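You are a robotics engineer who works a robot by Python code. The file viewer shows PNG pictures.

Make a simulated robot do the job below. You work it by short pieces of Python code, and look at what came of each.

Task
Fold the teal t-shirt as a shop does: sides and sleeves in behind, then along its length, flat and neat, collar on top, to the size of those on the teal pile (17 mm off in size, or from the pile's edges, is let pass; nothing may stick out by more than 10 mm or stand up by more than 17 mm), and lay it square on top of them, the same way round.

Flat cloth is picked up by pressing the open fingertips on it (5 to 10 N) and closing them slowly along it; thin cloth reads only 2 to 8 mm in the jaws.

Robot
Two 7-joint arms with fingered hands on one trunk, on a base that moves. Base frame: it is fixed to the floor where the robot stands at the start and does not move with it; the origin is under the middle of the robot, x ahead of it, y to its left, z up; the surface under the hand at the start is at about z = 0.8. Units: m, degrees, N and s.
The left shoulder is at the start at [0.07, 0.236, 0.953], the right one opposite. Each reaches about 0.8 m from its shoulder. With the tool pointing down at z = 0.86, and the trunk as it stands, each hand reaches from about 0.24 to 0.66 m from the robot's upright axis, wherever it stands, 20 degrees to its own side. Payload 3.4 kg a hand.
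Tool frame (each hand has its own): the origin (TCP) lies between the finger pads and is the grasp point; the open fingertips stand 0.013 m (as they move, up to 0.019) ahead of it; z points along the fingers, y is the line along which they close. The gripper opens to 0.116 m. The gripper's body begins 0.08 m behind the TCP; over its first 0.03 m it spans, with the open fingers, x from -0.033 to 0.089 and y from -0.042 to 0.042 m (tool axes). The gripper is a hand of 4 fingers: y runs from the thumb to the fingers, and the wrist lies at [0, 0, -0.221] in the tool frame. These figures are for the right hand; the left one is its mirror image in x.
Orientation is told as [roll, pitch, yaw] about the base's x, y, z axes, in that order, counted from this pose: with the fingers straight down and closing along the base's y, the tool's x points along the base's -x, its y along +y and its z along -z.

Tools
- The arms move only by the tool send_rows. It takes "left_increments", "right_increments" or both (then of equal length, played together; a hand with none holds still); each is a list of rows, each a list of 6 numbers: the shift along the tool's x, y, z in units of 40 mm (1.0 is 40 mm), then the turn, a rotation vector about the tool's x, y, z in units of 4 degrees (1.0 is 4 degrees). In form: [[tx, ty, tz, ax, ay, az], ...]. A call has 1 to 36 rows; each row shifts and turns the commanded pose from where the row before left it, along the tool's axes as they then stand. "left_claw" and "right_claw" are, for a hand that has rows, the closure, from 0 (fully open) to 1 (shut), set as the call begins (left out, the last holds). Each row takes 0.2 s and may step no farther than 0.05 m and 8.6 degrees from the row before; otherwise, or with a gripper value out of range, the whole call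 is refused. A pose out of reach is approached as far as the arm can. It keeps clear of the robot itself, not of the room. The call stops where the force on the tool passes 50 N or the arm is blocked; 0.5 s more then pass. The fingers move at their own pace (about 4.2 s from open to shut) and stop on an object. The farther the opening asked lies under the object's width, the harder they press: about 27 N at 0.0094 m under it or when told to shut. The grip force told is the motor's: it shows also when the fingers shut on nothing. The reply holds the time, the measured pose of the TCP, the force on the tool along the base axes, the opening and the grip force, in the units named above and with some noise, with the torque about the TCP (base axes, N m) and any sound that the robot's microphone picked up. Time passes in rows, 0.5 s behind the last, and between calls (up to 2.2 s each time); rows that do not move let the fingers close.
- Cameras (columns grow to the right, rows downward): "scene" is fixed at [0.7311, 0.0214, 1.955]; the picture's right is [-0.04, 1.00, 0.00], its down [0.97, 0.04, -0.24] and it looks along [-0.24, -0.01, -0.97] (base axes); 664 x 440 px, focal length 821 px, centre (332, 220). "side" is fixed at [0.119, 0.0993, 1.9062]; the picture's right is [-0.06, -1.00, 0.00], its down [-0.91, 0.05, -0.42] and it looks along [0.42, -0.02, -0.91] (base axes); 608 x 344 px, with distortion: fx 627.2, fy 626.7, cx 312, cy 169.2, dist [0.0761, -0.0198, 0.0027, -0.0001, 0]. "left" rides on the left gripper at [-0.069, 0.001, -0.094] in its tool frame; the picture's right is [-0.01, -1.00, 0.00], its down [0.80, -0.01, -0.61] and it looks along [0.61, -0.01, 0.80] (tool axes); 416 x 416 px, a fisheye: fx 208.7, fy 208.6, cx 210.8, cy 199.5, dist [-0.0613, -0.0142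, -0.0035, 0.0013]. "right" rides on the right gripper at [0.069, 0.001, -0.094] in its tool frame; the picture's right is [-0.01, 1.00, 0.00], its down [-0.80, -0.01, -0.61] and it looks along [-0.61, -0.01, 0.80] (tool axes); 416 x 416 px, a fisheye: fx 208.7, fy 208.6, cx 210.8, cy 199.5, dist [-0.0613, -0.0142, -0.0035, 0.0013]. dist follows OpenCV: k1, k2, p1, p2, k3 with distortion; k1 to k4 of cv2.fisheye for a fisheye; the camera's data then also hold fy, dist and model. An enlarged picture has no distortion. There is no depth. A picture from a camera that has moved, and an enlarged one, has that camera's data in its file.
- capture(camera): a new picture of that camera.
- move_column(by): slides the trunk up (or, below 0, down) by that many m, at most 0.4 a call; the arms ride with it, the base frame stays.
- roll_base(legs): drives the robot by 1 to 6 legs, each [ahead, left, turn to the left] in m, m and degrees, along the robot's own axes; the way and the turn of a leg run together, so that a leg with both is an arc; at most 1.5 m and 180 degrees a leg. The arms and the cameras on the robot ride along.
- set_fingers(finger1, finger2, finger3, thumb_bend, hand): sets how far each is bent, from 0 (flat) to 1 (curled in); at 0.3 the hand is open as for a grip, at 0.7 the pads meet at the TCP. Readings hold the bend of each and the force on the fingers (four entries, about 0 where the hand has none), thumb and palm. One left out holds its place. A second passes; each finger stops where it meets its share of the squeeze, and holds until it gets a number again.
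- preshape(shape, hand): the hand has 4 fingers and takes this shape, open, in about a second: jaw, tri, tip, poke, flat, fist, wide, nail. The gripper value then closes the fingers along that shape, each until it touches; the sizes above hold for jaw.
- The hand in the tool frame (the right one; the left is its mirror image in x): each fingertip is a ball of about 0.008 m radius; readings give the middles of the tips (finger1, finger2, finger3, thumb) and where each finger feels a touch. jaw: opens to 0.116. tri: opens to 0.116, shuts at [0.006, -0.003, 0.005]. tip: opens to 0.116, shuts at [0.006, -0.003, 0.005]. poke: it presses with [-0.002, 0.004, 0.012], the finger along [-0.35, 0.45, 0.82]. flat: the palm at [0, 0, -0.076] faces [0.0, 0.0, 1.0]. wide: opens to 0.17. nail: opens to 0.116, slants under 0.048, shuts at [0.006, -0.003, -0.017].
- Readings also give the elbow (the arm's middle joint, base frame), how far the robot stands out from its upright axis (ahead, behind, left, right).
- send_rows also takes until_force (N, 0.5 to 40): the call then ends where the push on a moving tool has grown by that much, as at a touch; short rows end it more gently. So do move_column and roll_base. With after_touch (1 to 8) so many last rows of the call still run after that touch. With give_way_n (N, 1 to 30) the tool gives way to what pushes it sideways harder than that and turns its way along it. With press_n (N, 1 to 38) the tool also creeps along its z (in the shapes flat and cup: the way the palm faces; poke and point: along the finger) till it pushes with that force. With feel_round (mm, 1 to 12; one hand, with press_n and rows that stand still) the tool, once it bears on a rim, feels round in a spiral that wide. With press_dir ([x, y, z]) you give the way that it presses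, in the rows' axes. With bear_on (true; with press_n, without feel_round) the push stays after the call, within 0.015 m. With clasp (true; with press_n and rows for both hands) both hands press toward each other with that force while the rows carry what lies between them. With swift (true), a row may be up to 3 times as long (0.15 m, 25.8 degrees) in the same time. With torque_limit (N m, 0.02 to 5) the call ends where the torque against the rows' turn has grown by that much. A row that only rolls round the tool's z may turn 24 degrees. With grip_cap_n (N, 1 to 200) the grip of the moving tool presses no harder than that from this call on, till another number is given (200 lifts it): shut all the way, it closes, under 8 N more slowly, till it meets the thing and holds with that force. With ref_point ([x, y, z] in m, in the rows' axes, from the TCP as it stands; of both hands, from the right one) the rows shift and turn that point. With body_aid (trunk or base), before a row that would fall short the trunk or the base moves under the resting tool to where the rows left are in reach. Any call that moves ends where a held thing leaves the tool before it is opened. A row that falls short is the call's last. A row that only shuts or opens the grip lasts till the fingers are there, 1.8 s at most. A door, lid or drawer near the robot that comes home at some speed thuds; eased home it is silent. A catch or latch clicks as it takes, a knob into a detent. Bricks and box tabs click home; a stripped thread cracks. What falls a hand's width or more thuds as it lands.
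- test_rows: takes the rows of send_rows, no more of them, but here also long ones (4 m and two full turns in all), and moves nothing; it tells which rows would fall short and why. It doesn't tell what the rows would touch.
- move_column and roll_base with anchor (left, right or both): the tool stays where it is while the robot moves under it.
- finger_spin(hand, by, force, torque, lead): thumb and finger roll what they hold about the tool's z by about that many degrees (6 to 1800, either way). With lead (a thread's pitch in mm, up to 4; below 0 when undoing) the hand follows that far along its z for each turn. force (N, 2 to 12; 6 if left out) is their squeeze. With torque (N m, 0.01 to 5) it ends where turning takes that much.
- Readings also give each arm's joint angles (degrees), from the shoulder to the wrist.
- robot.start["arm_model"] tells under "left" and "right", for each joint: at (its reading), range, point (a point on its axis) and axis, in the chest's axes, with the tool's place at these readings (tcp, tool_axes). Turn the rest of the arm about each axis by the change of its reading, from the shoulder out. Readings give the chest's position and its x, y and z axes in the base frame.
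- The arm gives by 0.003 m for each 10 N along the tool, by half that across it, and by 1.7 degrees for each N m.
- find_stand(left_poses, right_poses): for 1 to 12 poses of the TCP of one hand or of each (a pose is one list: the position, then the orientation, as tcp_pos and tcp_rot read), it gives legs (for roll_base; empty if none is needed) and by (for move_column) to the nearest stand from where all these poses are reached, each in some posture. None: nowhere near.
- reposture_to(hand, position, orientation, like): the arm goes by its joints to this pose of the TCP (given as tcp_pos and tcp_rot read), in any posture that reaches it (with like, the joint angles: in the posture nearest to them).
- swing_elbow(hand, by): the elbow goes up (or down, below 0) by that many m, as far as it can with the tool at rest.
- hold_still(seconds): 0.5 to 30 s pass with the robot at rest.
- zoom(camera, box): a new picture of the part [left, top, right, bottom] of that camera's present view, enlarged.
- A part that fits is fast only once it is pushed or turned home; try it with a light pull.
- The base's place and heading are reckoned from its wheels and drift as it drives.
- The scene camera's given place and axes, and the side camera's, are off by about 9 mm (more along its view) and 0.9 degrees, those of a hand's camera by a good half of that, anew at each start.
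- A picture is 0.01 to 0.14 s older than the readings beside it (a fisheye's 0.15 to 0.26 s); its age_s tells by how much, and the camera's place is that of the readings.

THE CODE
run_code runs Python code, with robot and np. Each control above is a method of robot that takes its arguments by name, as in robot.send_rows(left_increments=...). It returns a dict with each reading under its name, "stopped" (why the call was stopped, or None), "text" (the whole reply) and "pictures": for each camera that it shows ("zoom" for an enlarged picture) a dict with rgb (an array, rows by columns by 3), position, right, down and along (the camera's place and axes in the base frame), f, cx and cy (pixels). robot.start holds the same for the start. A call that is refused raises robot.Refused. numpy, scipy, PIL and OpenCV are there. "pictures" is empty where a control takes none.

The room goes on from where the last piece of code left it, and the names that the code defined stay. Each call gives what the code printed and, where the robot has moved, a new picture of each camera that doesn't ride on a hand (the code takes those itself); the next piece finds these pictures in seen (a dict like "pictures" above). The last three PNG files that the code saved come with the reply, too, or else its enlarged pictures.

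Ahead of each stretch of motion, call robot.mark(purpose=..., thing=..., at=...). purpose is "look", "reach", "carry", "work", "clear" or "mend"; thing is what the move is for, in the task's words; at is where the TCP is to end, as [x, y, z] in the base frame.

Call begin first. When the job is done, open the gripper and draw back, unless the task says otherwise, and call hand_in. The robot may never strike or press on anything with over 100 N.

Request:
begin()

```text
The code runs in /workdir/runs/start0.
t: 0.0
left_tcp_pos: [0.4558, 0.1623, 1.0343]
left_tcp_rot: [0.0, 0.1, 0.0]
left_contact_force: [0.0, 0.0, 0.0]
left_wrist_torque: [0.0, 0.0, 0.0]
left_width: 0.1158
left_grasp_force: 0.1
left_shape: jaw
left_bend: [0.3, 0.3, 0.3, 0.3]
left_finger forces: [0.0, 0.1, 0.0, 0.1, 0.1, 0.0]
left_fingertips: [[-0.0186, 0.0663, 0.0052], [0.0192, 0.066, 0.0048], [0.0189, -0.0654, 0.0048], [-0.0199, -0.0662, 0.0058]]
left_joint angles: [152.0, 23.3, -128.7, 74.5, -36.6, 101.3, -53.3]
left_elbow: [0.208, 0.324, 1.175]
right_tcp_pos: [0.3852, -0.1441, 1.0683]
right_tcp_rot: [-0.1, -0.1, 0.1]
right_contact_force: [0.0, 0.0, 0.0]
right_wrist_torque: [0.0, 0.0, 0.0]
right_width: 0.1158
right_grasp_force: 0.0
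right_shape: jaw
right_bend: [0.3, 0.3, 0.3, 0.3]
right_finger forces: [0.0, 0.0, 0.0, 0.1, 0.0, 0.1]
right_fingertips: [[0.0186, 0.0661, 0.0046], [-0.0192, 0.0665, 0.0058], [-0.0188, -0.0659, 0.005], [0.0193, -0.0657, 0.0051]]
right_joint angles: [158.5, 27.8, -120.6, 83.6, 145.9, -106.0, -43.0]
right_elbow: [0.176, -0.342, 1.184]
trunk travel left (down, up): [-0.46, 0.48]
robot x, y, heading: [0.0028, -0.0018, -0.2]
stands out: [0.55, 0.26, 0.4, 0.42]
chest position: [0.0022, -0.0, 0.9533]
chest axes: [[1.0, 0.0, -0.0023], [0.0, 1.0, 0.0], [0.0023, 0.0, 1.0]]
at 0 s; pictures: scene, side
```

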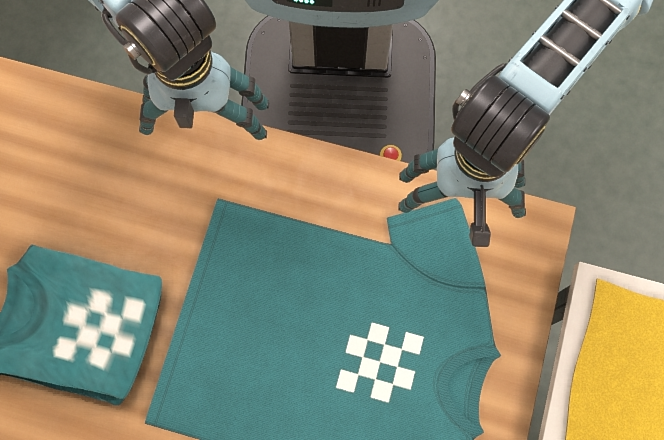

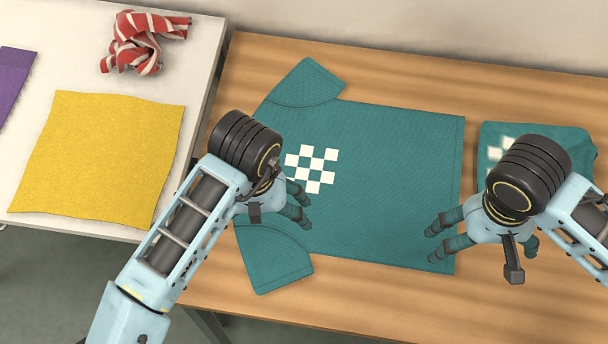

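```python
import numpy as np, cv2, json
from PIL import Image
st=robot.start
print(st.keys())
for k,v in st['pictures'].items():
    print(k,{a:(b if a!='rgb' else b.shape) for a,b in v.items()})
print(st['arm_model'])
z=robot.zoom(camera='scene',box=[0,200,240,440])
print(z.keys(), z['text'])
print({a:(b if a!='rgb' else b.shape) for a,b in z['pictures']['zoom'].items()})
z2=robot.zoom(camera='scene',box=[300,180,560,440])
z3=robot.zoom(camera='side',box=[430,80,608,260])
```

```text
dict_keys(['stopped', 'text', 't', 'left_tcp_pos', 'left_tcp_rot', 'left_contact_force', 'left_wrist_torque', 'left_width', 'left_grasp_force', 'left_shape', 'left_bend', 'left_finger forces', 'left_fingertips', 'left_joint angles', 'left_elbow', 'right_tcp_pos', 'right_tcp_rot', 'right_contact_force', 'right_wrist_torque', 'right_width', 'right_grasp_force', 'right_shape', 'right_bend', 'right_finger forces', 'right_fingertips', 'right_joint angles', 'right_elbow', 'trunk travel left (down, up)', 'robot x, y, heading', 'stands out', 'chest position', 'chest axes', 'pictures', 'arm_model'])
scene {'position': array([0.7311, 0.0214, 1.955 ]), 'right': array([-0.0388,  0.9992,  0.    ]), 'down': array([ 0.9693,  0.0377, -0.2431]), 'along': array([-0.2429, -0.0094, -0.97  ]), 'f': 821.1, 'cx': 332.0, 'cy': 220.0, 'age_s': 0.091, 'rgb': (440, 664, 3)}
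right {'position': array([ 0.316 , -0.1433,  1.1632]), 'right': array([7.9e-03, 1.0e+00, 4.0e-04]), 'down': array([ 0.7944, -0.0066,  0.6074]), 'along': array([ 0.6073, -0.0044, -0.7945]), 'f': 208.7, 'cx': 210.8, 'cy': 199.5, 'fy': 208.6, 'dist': array([-0.0613, -0.0142, -0.0035,  0.0013]), 'model': 'fisheye', 'age_s': 0.17, 'rgb': (416, 416, 3)}
left {'position': array([0.5253, 0.1632, 1.129 ]), 'right': array([ 0.0092, -1.    , -0.0016]), 'down': array([-0.794 , -0.0084,  0.6079]), 'along': array([-0.6079, -0.0043, -0.794 ]), 'f': 208.7, 'cx': 210.8, 'cy': 199.5, 'fy': 208.6, 'dist': array([-0.0613, -0.0142, -0.0035,  0.0013]), 'model': 'fisheye', 'age_s': 0.221, 'rgb': (416, 416, 3)}
side {'position': array([0.119 , 0.0993, 1.9062]), 'right': array([-0.0558, -0.9984,  0.    ]), 'down': array([-0.9052,  0.0506, -0.4221]), 'along': array([ 0.4214, -0.0235, -0.9066]), 'f': 627.2, 'cx': 312.0, 'cy': 169.2, 'fy': 626.7, 'dist': array([ 0.0761, -0.0198,  0.0027, -0.0001,  0.    ]), 'model': 'radial', 'age_s': 0.074, 'rgb': (344, 608, 3)}
{'left': {'at': [152.04, 23.27, -128.72, 74.51, -36.59, 101.27, -53.34], 'range': [[-66.0, 170.0], [-23.0, 147.0], [-147.0, 147.0], [2.0, 144.0], [-164.0, 164.0], [-115.0, 115.0], [-172.0, 172.0]], 'point': [[0.0678, 0.1692, 0.0002], [0.0678, 0.2361, 0.0002], [0.103, 0.2685, 0.0669], [0.2051, 0.3236, 0.2219], [0.2879, 0.2832, 0.2637], [0.4502, 0.1624, 0.3047], [0.4504, 0.1624, 0.2497]], 'axis': [[0.0, -1.0, 0.0], [-0.8844, 0.0, 0.4668], [-0.4288, -0.3951, -0.8124], [0.5747, 0.5746, -0.5828], [-0.7862, 0.5853, -0.1983], [0.5968, 0.8024, 0.0019], [-0.0034, 0.0002, 1.0]], 'slides': [False, False, False, False, False, False, False], 'tcp': [0.451, 0.1624, 0.0832], 'tool_axes': [[-1.0, -0.0003, -0.0034], [-0.0003, 1.0, -0.0002], [0.0034, -0.0002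, -1.0]]}, 'right': {'at': [158.5, 27.83, -120.63, 83.64, 145.86, -106.0, -42.95], 'range': [[-66.0, 170.0], [-23.0, 147.0], [-147.0, 147.0], [2.0, 144.0], [-164.0, 164.0], [-115.0, 115.0], [-172.0, 172.0]], 'point': [[0.0678, -0.1692, 0.0002], [0.0678, -0.2361, 0.0002], [0.0942, -0.2744, 0.0678], [0.1737, -0.3419, 0.2309], [0.2443, -0.2892, 0.2808], [0.379, -0.1438, 0.3383], [0.3793, -0.1439, 0.2833]], 'axis': [[0.0, -1.0, 0.0], [0.9313, 0.0, -0.3643], [0.3222, -0.4668, 0.8236], [-0.7147, 0.4506, 0.5349], [0.6527, 0.7046, 0.2785], [0.7326, -0.6806, 0.0049], [0.0056, -0.0012, -1.0]], 'slides': [False, False, False, False, False, False, False], 'tcp': [0.3803, -0.1441, 0.1169], 'tool_axes': [[-1.0, -0.0011, -0.0056], [-0.0011, 1.0, -0.0012], [0.0056, -0.0012, -1.0]]}}
dict_keys(['stopped', 'text', '1.83 times; it has an f, cx and cy of its own', 'pictures']) 1.83 times; it has an f, cx and cy of its own
{'position': array([0.7311, 0.0214, 1.955 ]), 'right': array([-0.0388,  0.9992,  0.    ]), 'down': array([ 0.9693,  0.0377, -0.2431]), 'along': array([-0.2429, -0.0094, -0.97  ]), 'f': 1505.3, 'cx': 608.7, 'cy': 36.7, 'age_s': 0.091, 'rgb': (440, 664, 3)}
at 0 s; pictures: 002_zoom.png, 003_zoom.png, 004_zoom.png
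```

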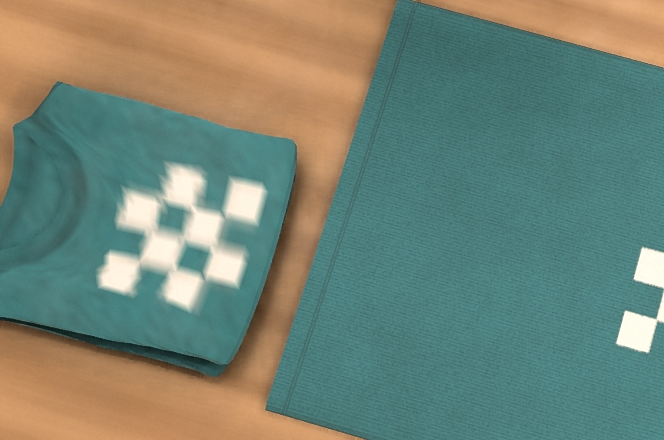

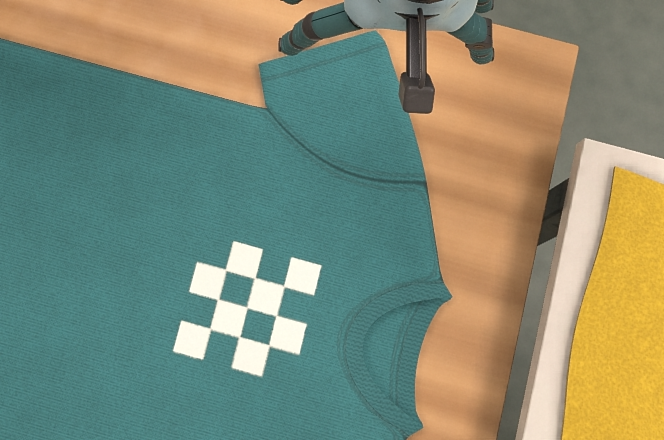

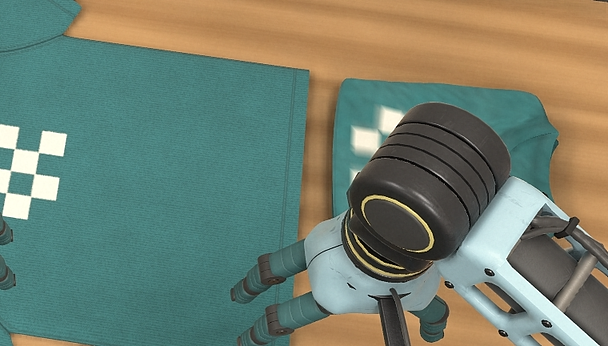

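```python
def proj(p,P):
    P=np.asarray(P,float); d=P-p['position']
    x=d@p['right']; y=d@p['down']; z=d@p['along']
    a=x/z; b=y/z
    m=p.get('model'); fy=p.get('fy',p['f'])
    if m=='fisheye':
        r=np.sqrt(x*x+y*y)+1e-12; th=np.arctan2(r,z); k=p['dist']
        td=th*(1+k[0]*th**2+k[1]*th**4+k[2]*th**6+k[3]*th**8)
        a=x/r*td; b=y/r*td
    elif m=='radial':
        k1,k2,p1,p2,k3=p['dist']; r2=a*a+b*b; s=1+k1*r2+k2*r2*r2+k3*r2**3
        a,b=a*s+2*p1*a*b+p2*(r2+2*a*a), b*s+p1*(r2+2*b*b)+2*p2*a*b
    return np.stack([p['cx']+p['f']*a,p['cy']+fy*b],-1)
def ray(p,uv):
    uv=np.asarray(uv,float).reshape(-1,1,2); m=p.get('model'); fy=p.get('fy',p['f'])
    K=np.array([[p['f'],0,p['cx']],[0,fy,p['cy']],[0,0,1]])
    if m=='fisheye': n=cv2.fisheye.undistortPoints(uv,K,np.array(p['dist'])).reshape(-1,2)
    elif m=='radial': n=cv2.undistortPoints(uv,K,np.array(p['dist'])).reshape(-1,2)
    else: n=(uv.reshape(-1,2)-[p['cx'],p['cy']])/[p['f'],fy]
    return n[:,:1]*p['right']+n[:,1:]*p['down']+p['along']
def back(p,uv,z=0.8):
    d=ray(p,uv); t=(z-p['position'][2])/d[:,2]
    return p['position']+d*t[:,None]
def ortho(p,x0=0.1,x1=1.05,y0=-0.8,y1=0.6,z=0.8,res=0.0015,grid=True):
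    # picture: up = +x, left = +y
    xs=np.arange(x1,x0,-res); ys=np.arange(y1,y0,-res)
    Y,X=np.meshgrid(ys,xs); P=np.stack([X,Y,np.full_like(X,z)],-1)
    uv=proj(p,P).astype(np.float32)
    im=cv2.remap(np.ascontiguousarray(p['rgb']),uv[...,0]-0.5,uv[...,1]-0.5,cv2.INTER_CUBIC)
    if grid:
        for x in np.arange(np.ceil(x0*10)/10,x1,0.1):
            r=int(round((x1-x)/res)); ov=im.copy(); cv2.line(ov,(0,r),(im.shape[1],r),(255,255,255),1); im=cv2.addWeighted(ov,.3,im,.7,0); cv2.putText(im,'%.1f'%x,(2,r-2),0,0.4,(255,255,0),1)
        for y in np.arange(np.ceil(y0*10)/10,y1,0.1):
            c=int(round((y1-y)/res)); ov=im.copy(); cv2.line(ov,(c,0),(c,im.shape[0]),(255,255,255),1); im=cv2.addWeighted(ov,.3,im,.7,0); cv2.putText(im,'%.1f'%y,(c+2,12),0,0.4,(255,255,0),1)
    return im
def save(im,n): Image.fromarray(im).save(n)
P0=st['pictures']
save(ortho(P0['scene']),'o_scene.png'); save(ortho(P0['side']),'o_side.png')
save(cv2.resize(np.hstack([P0['left']['rgb'],P0['right']['rgb']]),None,fx=1.6,fy=1.6,interpolation=cv2.INTER_CUBIC),'hands.png')
```

```text
at 0 s; pictures: o_scene.png, o_side.png, hands.png
```

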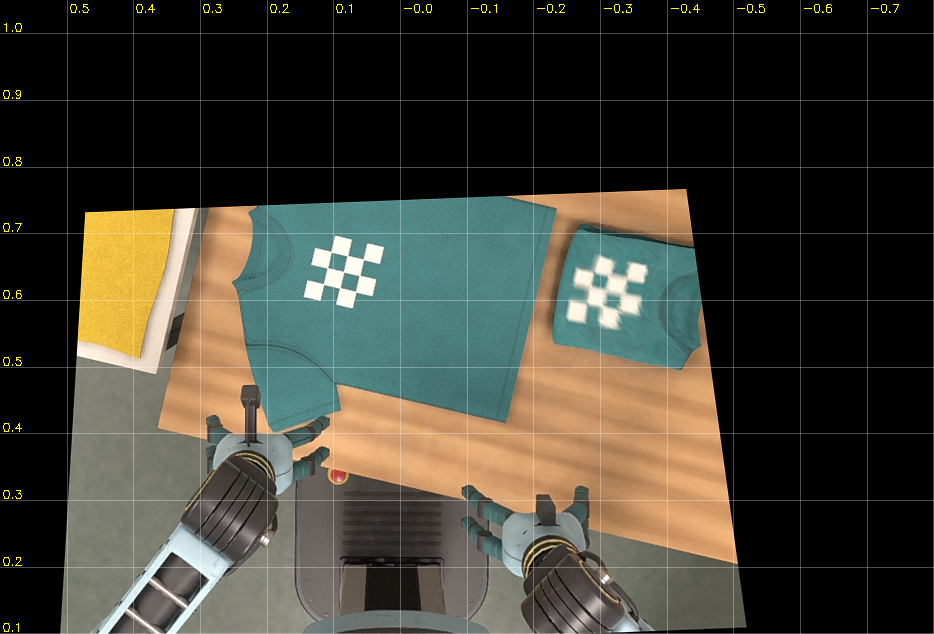

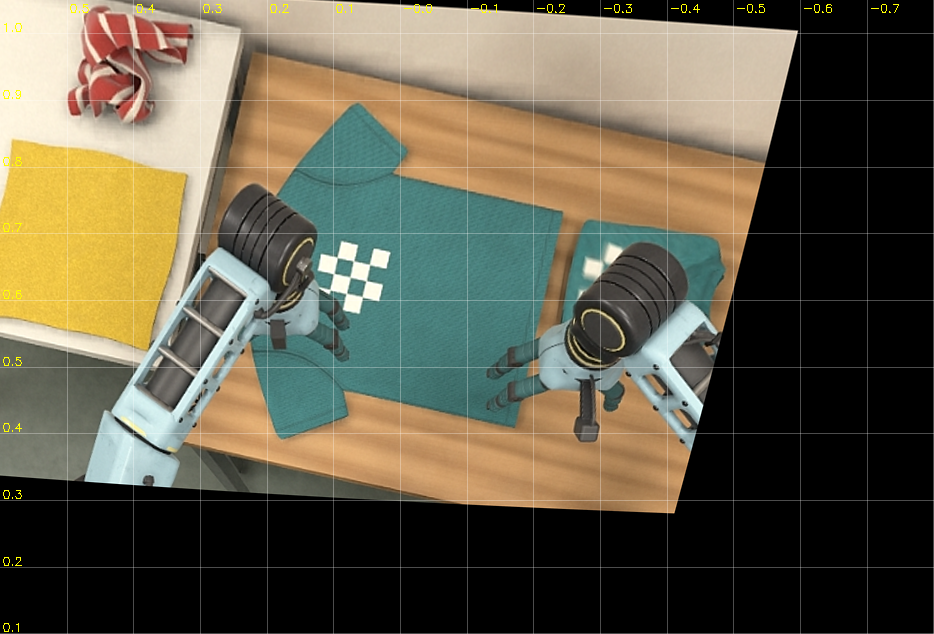

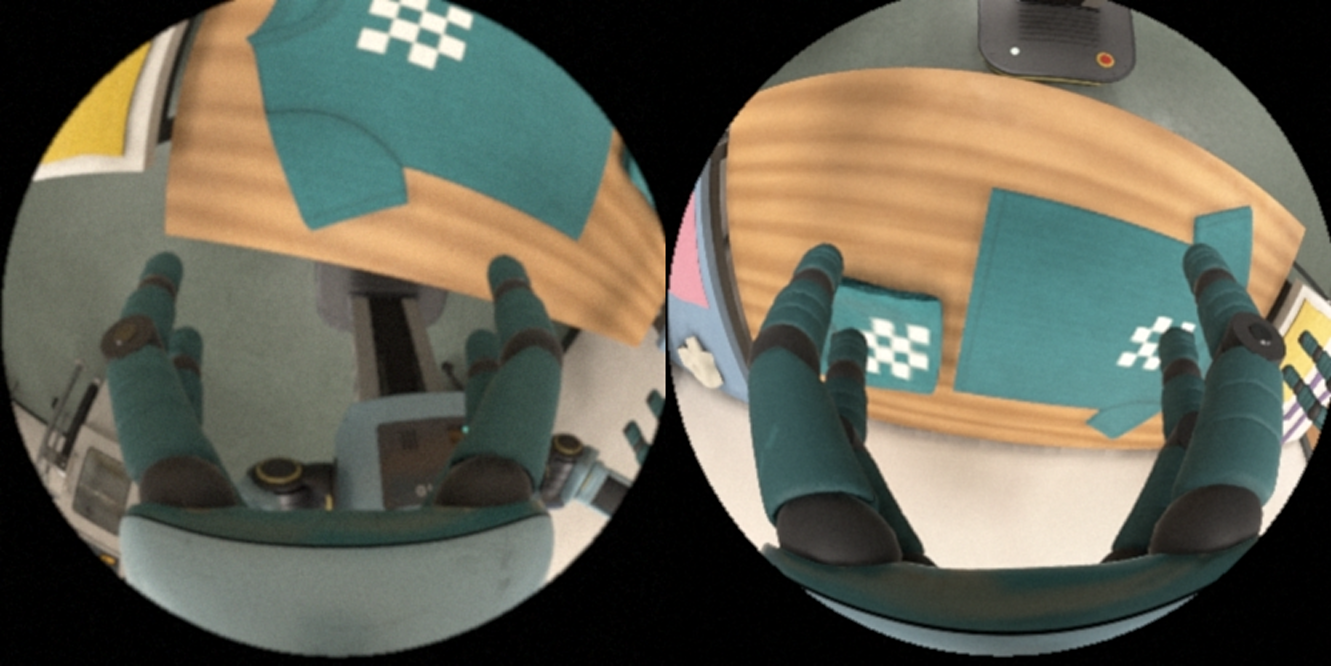

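```python
import time
SZ={'scene':(664,440),'side':(608,344)}
def zooms(cam,n=3,box=None):
    W,H=SZ[cam]; l,t,r,b=box or (0,0,W,H); out=[]
    w=(r-l)/n; h=(b-t)/n
    for i in range(n):
        for j in range(n):
            bx=[max(0,l+i*w-4),max(0,t+j*h-4),min(W,l+(i+1)*w+4),min(H,t+(j+1)*h+4)]
            out.append(robot.zoom(camera=cam,box=[int(round(x)) for x in bx])['pictures']['zoom'])
    return out
Zs=zooms('scene'); Zd=zooms('side')
def bigimg(Z,cam,s=3):
    # undistorted pinhole picture at s times
    p0=P0[cam]; W,H=SZ[cam]
    big=dict(position=p0['position'],right=p0['right'],down=p0['down'],along=p0['along'],f=p0['f']*s,cx=p0['cx']*s,cy=p0['cy']*s)
    U,V=np.meshgrid(np.arange(W*s)+.5,np.arange(H*s)+.5)
    d=((U-big['cx'])/big['f'])[...,None]*big['right']+((V-big['cy'])/big['f'])[...,None]*big['down']+big['along']
    acc=np.zeros((H*s,W*s,3)); best=np.zeros((H*s,W*s))
    for z in Z:
        uv=proj(z,d+z['position']).astype(np.float32); h,w=z['rgb'].shape[:2]
        m=np.minimum(np.minimum(uv[...,0],w-uv[...,0]),np.minimum(uv[...,1],h-uv[...,1]))
        im=cv2.remap(np.ascontiguousarray(z['rgb']),uv[...,0]-.5,uv[...,1]-.5,cv2.INTER_CUBIC,borderMode=cv2.BORDER_REPLICATE)
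        k=m>best; acc[k]=im[k]; best[k]=m[k]
    big['rgb']=acc.astype(np.uint8); return big
Bs0=bigimg(Zs,'scene'); Bd0=bigimg(Zd,'side')
print({a:(b if a!='rgb' else b.shape) for a,b in Zd[0].items()})
save(Bs0['rgb'],'bs.png'); save(Bd0['rgb'],'bd.png')
```

```text
{'position': array([0.119 , 0.0993, 1.9062]), 'right': array([-0.0558, -0.9984,  0.    ]), 'down': array([-0.9052,  0.0506, -0.4221]), 'along': array([ 0.4214, -0.0235, -0.9066]), 'f': 1826.1, 'cx': 895.1, 'cy': 490.4, 'age_s': 0.074, 'rgb': (346, 608, 3)}
at 0 s; pictures: bs.png, bd.png
```

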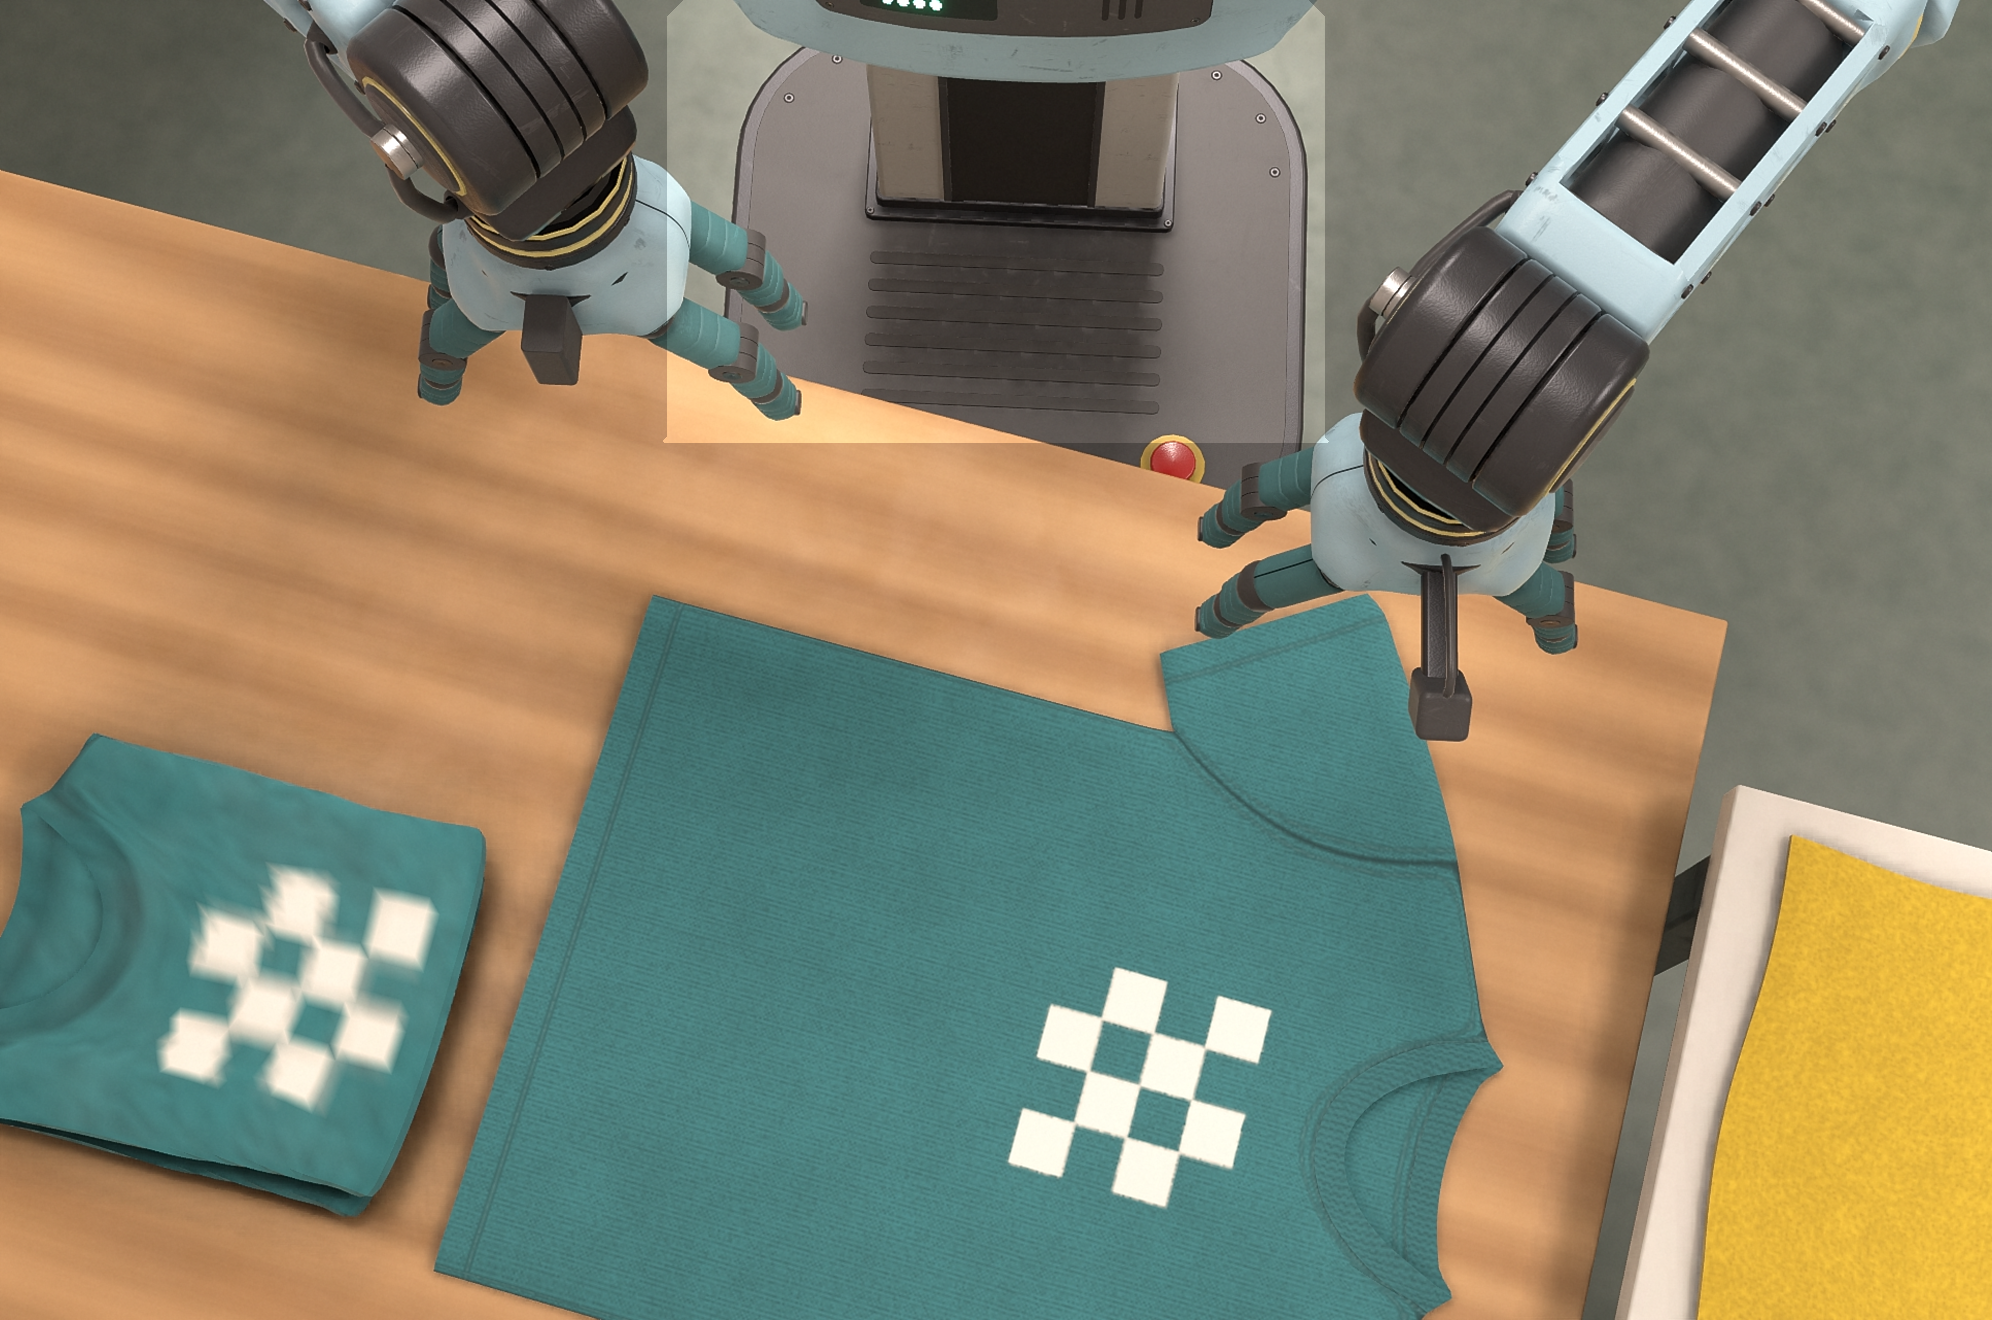

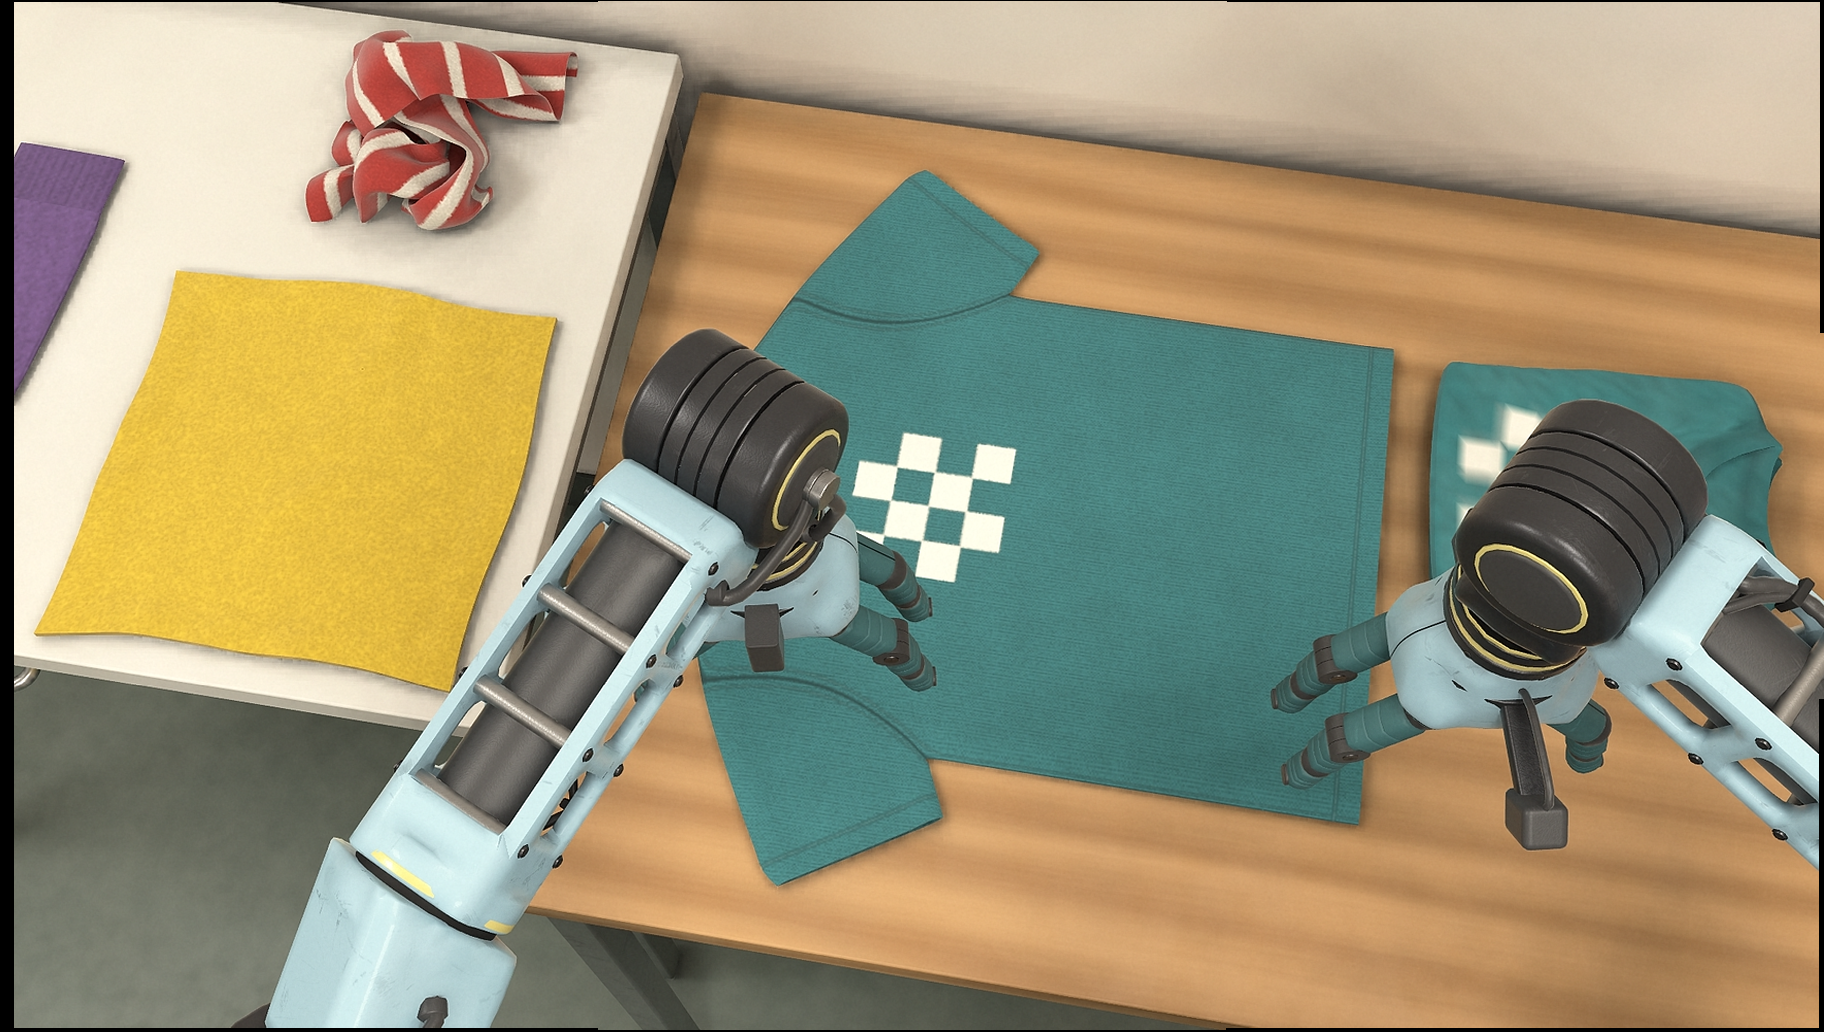

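```python
from scipy.spatial.transform import Rotation as Ro
R0=np.diag([-1.,1,-1])
def Rof(rpy): return Ro.from_euler('xyz',rpy,degrees=True).as_matrix()@R0
def rpyof(R): return Ro.from_matrix(R@R0.T).as_euler('xyz',degrees=True)
def tips(r,h):
    return np.array(r[h+'_tcp_pos'])+np.array(r[h+'_fingertips'])@Rof(r[h+'_tcp_rot']).T
def crops(B,pts,half=45,s=4,rad=0.008):
    out=[]
    for P in pts:
        uv=proj(B,P); c=np.round(uv).astype(int)
        pad=cv2.copyMakeBorder(B['rgb'],200,200,200,200,cv2.BORDER_CONSTANT)
        c=np.clip(c,-100,[B['rgb'].shape[1]+100,B['rgb'].shape[0]+100])
        im=cv2.resize(pad[c[1]+200-half:c[1]+200+half,c[0]+200-half:c[0]+200+half],None,fx=s,fy=s,interpolation=cv2.INTER_CUBIC)
        q=(uv-c+half)*s; rr=rad*B['f']/((P-B['position'])@B['along'])*s
        cv2.circle(im,(int(q[0]),int(q[1])),int(rr),(255,0,0),1); cv2.circle(im,(int(q[0]),int(q[1])),2,(255,0,0),-1)
        cv2.putText(im,'%.0f,%.0f'%tuple(uv),(3,14),0,0.5,(255,255,0),1)
        out.append(im)
    return out
T=np.vstack([tips(st,'left'),tips(st,'right')]); print(T)
a=crops(Bs0,T); b=crops(Bd0,T)
save(np.vstack([np.hstack(a[:4]),np.hstack(a[4:])]),'t1.png'); save(np.vstack([np.hstack(b[:4]),np.hstack(b[4:])]),'t2.png')
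L=robot.capture(camera='left')['pictures']['left']; Rr=robot.capture(camera='right')['pictures']['right']
ims=[]
for p,tt in((L,T[:4]),(Rr,T[4:])):
    im=cv2.resize(p['rgb'],None,fx=2.4,fy=2.4,interpolation=cv2.INTER_CUBIC)
    for P in tt:
        q=proj(p,P)*2.4; cv2.circle(im,(int(q[0]),int(q[1])),int(2.4*0.008*p['f']/np.linalg.norm(P-p['position'])),(255,0,0),1)
    ims.append(im)
save(np.hstack(ims),'t3.png')
```

```text
[[ 0.4743909   0.2286      1.02906754]
 [ 0.43659165  0.2283      1.02953352]
 [ 0.43689165  0.0969      1.02953299]
 [ 0.47568985  0.0961      1.02846528]
 [ 0.36649293 -0.07804068  1.06355218]
 [ 0.40429422 -0.0775768   1.06241746]
 [ 0.4041235  -0.2099757   1.06344784]
 [ 0.36602344 -0.20984237  1.063281  ]]
at 0 s; pictures: t1.png, t2.png, t3.png
```

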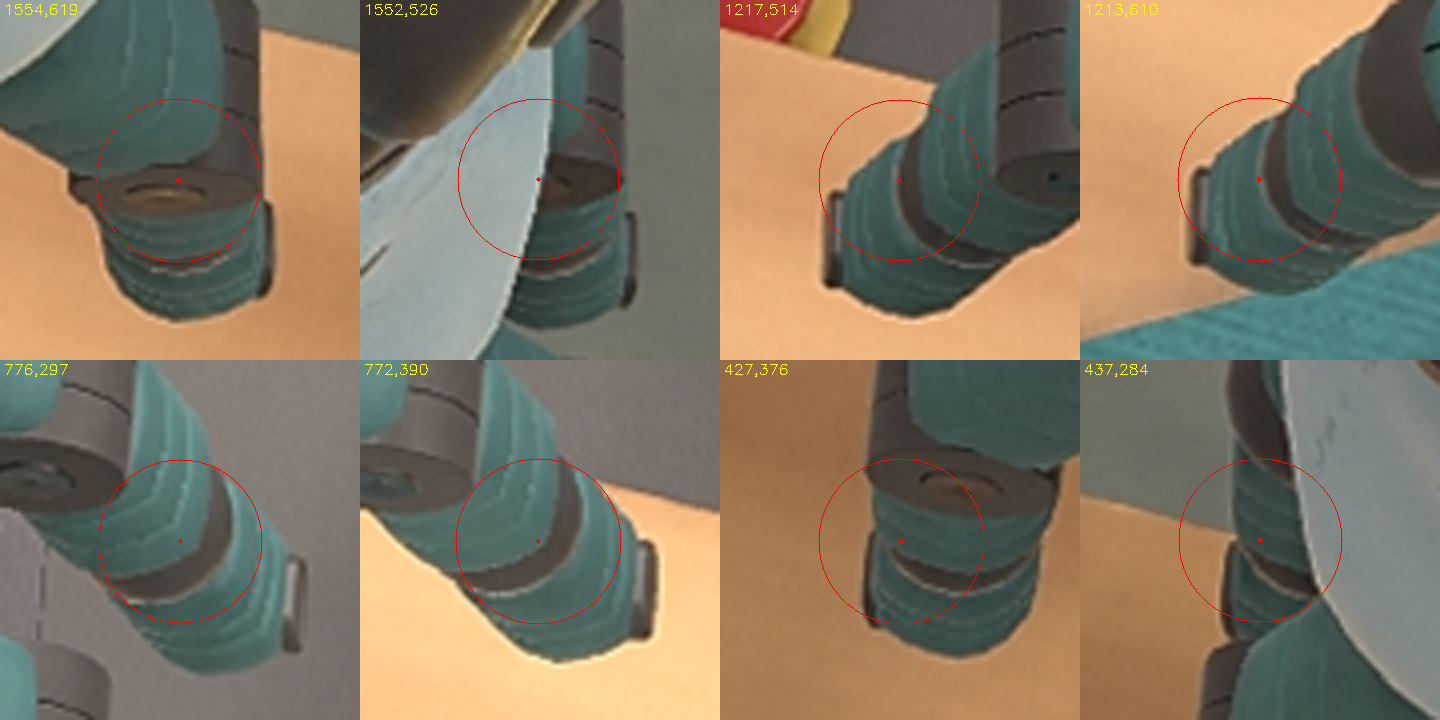

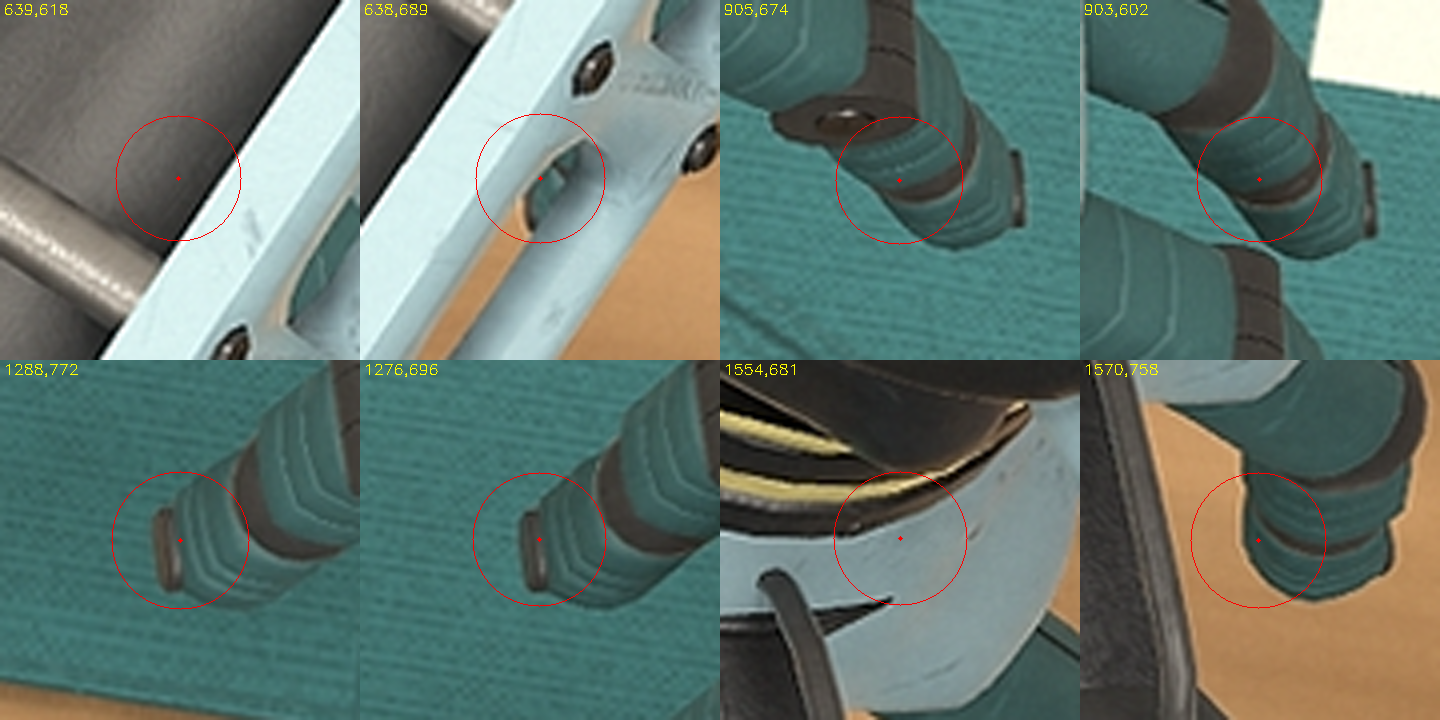

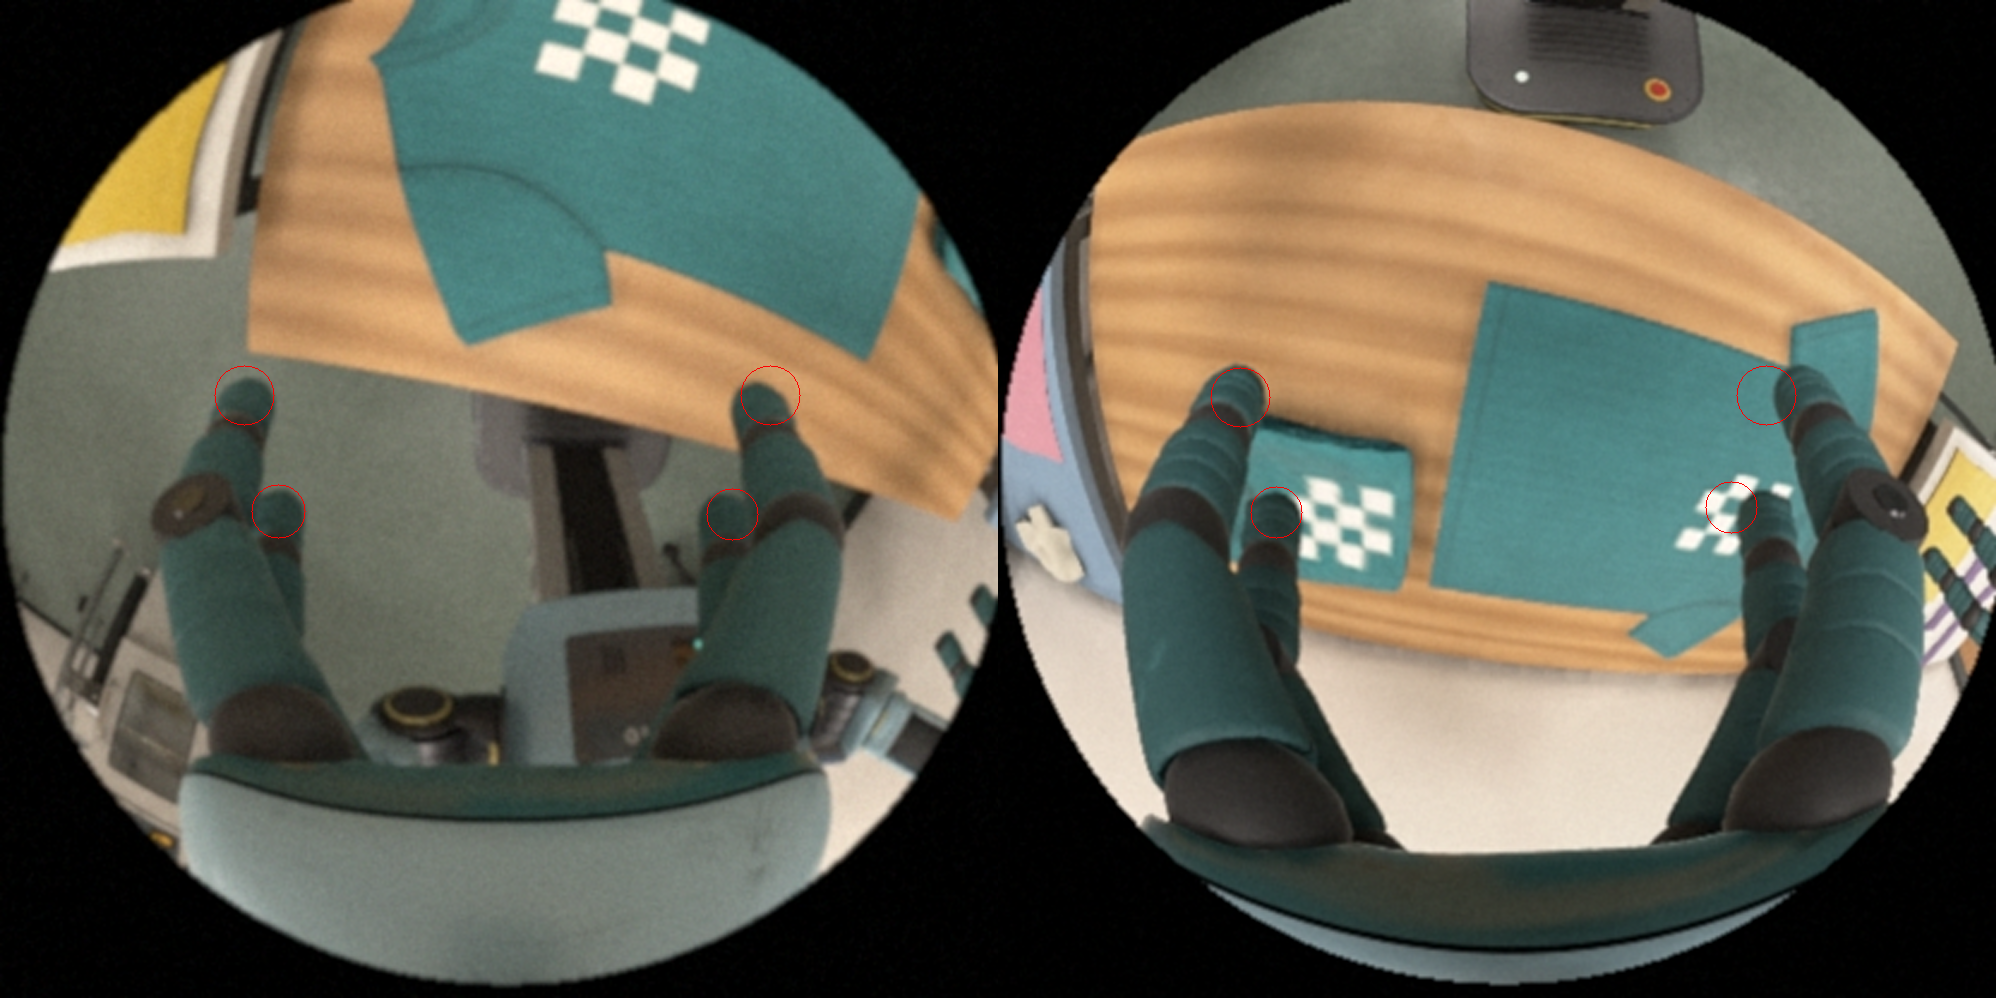

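```python
from scipy.optimize import least_squares
def corr(p,c):
    # c: shift (camera axes) and rotation vector (camera axes)
    A=np.stack([p['right'],p['down'],p['along']],1); q=dict(p)
    U,_,Vt=np.linalg.svd(A); A=U@Vt
    q['position']=p['position']+A@c[:3]; B=A@Ro.from_rotvec(c[3:]).as_matrix()
    q['right'],q['down'],q['along']=B[:,0],B[:,1],B[:,2]; return q
views={'S0':('scene',Bs0),'D0':('side',Bd0),'L0':('left',L),'R0':('right',Rr)}
fe={'hemN':{'S0':(653,596),'D0':(1359,824),'L0':(867,360),'R0':(1489,282)},
'hemF':{'S0':(434,1271),'D0':(1394,349),'R0':(1430,584)},
'pitN':{'S0':(1172,733),'D0':(929,758),'L0':(607,251)},
'slvUN':{'S0':(1160,654),'D0':(942,818),'L0':(612,304),'R0':(1792,326)},
'slvTN':{'S0':(1372,594),'D0':(779,885),'L0':(468,346),'R0':(1876,309)},
'colN':{'S0':(1503,1066),'L0':(370,58)},'colF':{'S0':(1452,1298)},
'tFL':{'S0':(1727,622),'L0':(247,351),'R0':(1958,343)},
'tBL':{'D0':(701,93)},'tF2':{'S0':(0,171)},'tFR':{'L0':(962,520)},
'pitF':{'D0':(1014,296)},'slvUF':{'D0':(1040,251),'R0':(1628,633)},'slvTF':{'D0':(925,170),'R0':(1668,658)},
'shN':{'S0':(1457,861)},'shF':{'D0':(792,298)},
'c1':{'S0':(1008,1163),'D0':(1016,449),'R0':(1675,548)},'c2':{'S0':(1022,1108),'D0':(1012,484)},'c3':{'S0':(1062,1177),'D0':(978,444)},
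'c4':{'S0':(1112,1192),'D0':(942,438)},'c5':{'S0':(1166,1207),'D0':(903,432)},'c6':{'S0':(1036,1057),'D0':(1005,517)},
'c7':{'S0':(1051,1005),'D0':(1000,553),'L0':(694,91)},'c8':{'S0':(1115,967),'D0':(954,583),'L0':(650,104)},'c9':{'S0':(1232,1168),'D0':(858,460)},
'c10':{'S0':(1271,1010),'L0':(535,70)},'c11':{'S0':(1218,996),'L0':(575,82)}}
for k in fe:
    for v in fe[k]:
        u=np.array(fe[k][v],float)
        if v=='L0': u=u/2.4
        if v=='R0': u=(u-[998,0])/2.4
        fe[k][v]=u
known=[]
for i,o in {0:(1.3,14.5),1:(2.2,16.7),2:(3.2,14.2),3:(5.2,9),4:(9,13),5:(6.2,9.8),6:(14,8.8)}.items(): known.append(('S0',T[i],proj(Bs0,T[i])+o,2.5))
for i,o in {2:(12.8,1.8),3:(11.8,4.5),4:(15.5,.8),5:(16.2,.8),7:(14,-1.5)}.items(): known.append(('D0',T[i],proj(Bd0,T[i])+o,2.5))
for i,u in {0:(245,404),1:(278,513),3:(761,409),2:(727,516)}.items(): known.append(('L0',T[i],np.array(u)/2.4,2.))
for i,u in {7:(1237,393),6:(1276,515),4:(1803,394),5:(1766,515)}.items(): known.append(('R0',T[i],(np.array(u)-[998,0])/2.4,2.))
cams=['scene','side','left','right']
def solve(zprior=(0.8,0.01)):
    names=list(fe)
    x0=np.concatenate([np.zeros(24),[0.8]]+[back(views[list(fe[k])[0]][1],fe[k][list(fe[k])[0]])[0,:2] for k in names])
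    def res(x):
        C={c:x[6*i:6*i+6] for i,c in enumerate(cams)}; V={v:corr(p,C[c]) for v,(c,p) in views.items()}; r=[]
        for c in cams:
            s=1 if c in('scene','side') else .55
            r+=list(C[c][:3]/(np.array([.006,.006,.012])*s))+list(C[c][3:]/(np.radians(.6)*s))
        r.append((x[24]-zprior[0])/zprior[1])
        for i,k in enumerate(names):
            P=np.array([x[25+2*i],x[26+2*i],x[24]+(0 if k[0]=='t' else 0.002)])
            for v,u in fe[k].items(): r+=list((proj(V[v],P)-u)/(1.5 if v[0] in 'SD' else 0.8))
        for v,P,u,s in known: r+=list((proj(V[v],P)-u)/s)
        return np.array(r)
    s=least_squares(res,x0,loss='soft_l1',x_scale=0.01); x=s.x
    print('rms',np.sqrt(np.mean(s.fun**2)),'z',x[24])
    return {c:x[6*i:6*i+6] for i,c in enumerate(cams)},{k:x[25+2*i:27+2*i] for i,k in enumerate(names)},x[24]
CC,F,ZT=solve()
for c in cams: print(c,np.round(CC[c][:3]*1000,1),np.round(np.degrees(CC[c][3:]),2))
d=F['tFL']-F['tF2']; TH=np.degrees(np.arctan2(-d[0],d[1])); print('table heading',TH)
Ea=np.array([np.cos(np.radians(TH)),np.sin(np.radians(TH))]); Eb=np.array([-Ea[1],Ea[0]])
O=Ea*(F['tFL']@Ea); print('O',O, F['tFL']@Ea)
def toT(p): p=np.asarray(p)[...,:2]-O; return np.stack([p@Ea,p@Eb],-1)
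def fromT(v,u,z): return np.array([*(O+v*Ea+u*Eb),z])
for k in F: print(k,np.round(F[k],4),np.round(toT(F[k]),4))
```

```text
rms 0.5341410487164078 z 0.7992675223541339
scene [ 1.6  2.7 -7.3] [ 0.41 -0.22 -0.38]
side [-0.4  3.1 -1.6] [ 0.29 -0.38  0.3 ]
left [ 0.8 -1.2 -3.3] [0.14 0.17 0.02]
right [-3.4 -0.3 10.9] [ 0.32 -0.69 -0.27]
table heading -12.825939166402792
O [ 0.30182002 -0.06871553] 0.30954344991882166
hemN [ 0.4117 -0.1624] [ 0.1279 -0.067 ]
hemF [ 0.7361 -0.2364] [ 0.4607 -0.0671]
pitN [0.4684 0.0935] [0.1264 0.1952]
slvUN [0.4297 0.0871] [0.0901 0.1803]
slvTN [0.3948 0.188 ] [0.0337 0.271 ]
colN [0.6208 0.2521] [0.2398 0.3836]
colF [0.7268 0.2285] [0.3484 0.3842]
tFL [0.4002 0.3633] [-0.      0.4431]
tBL [0.9806 0.2302] [0.5955 0.4421]
tF2 [ 0.1999 -0.5165] [-0.     -0.4592]
tFR [ 0.2026 -0.5477] [ 0.0095 -0.489 ]
pitF [0.7933 0.0163] [0.4603 0.192 ]
slvUF [ 0.8286 -0.0042] [0.4993 0.1799]
slvTF [0.9014 0.0713] [0.5535 0.2696]
shN [0.525  0.2309] [0.1511 0.3417]
shF [0.8013 0.1684] [0.4344 0.342 ]
c1 [0.676  0.0237] [0.3443 0.1731]
c2 [0.6505 0.0288] [0.3183 0.1725]
c3 [0.681  0.0488] [0.3437 0.1987]
c4 [0.6868 0.0721] [0.3441 0.2228]
c5 [0.6925 0.0973] [0.3441 0.2486]
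c6 [0.6268 0.0346] [0.2939 0.1729]
c7 [0.602 0.04 ] [0.2686 0.1727]
c8 [0.5829 0.0701] [0.2433 0.1977]
c9 [0.6736 0.1274] [0.3189 0.2737]
c10 [0.5999 0.144 ] [0.2434 0.2735]
c11 [0.5942 0.1189] [0.2434 0.2478]
at 0 s; pictures: none, as the robot has not moved
```

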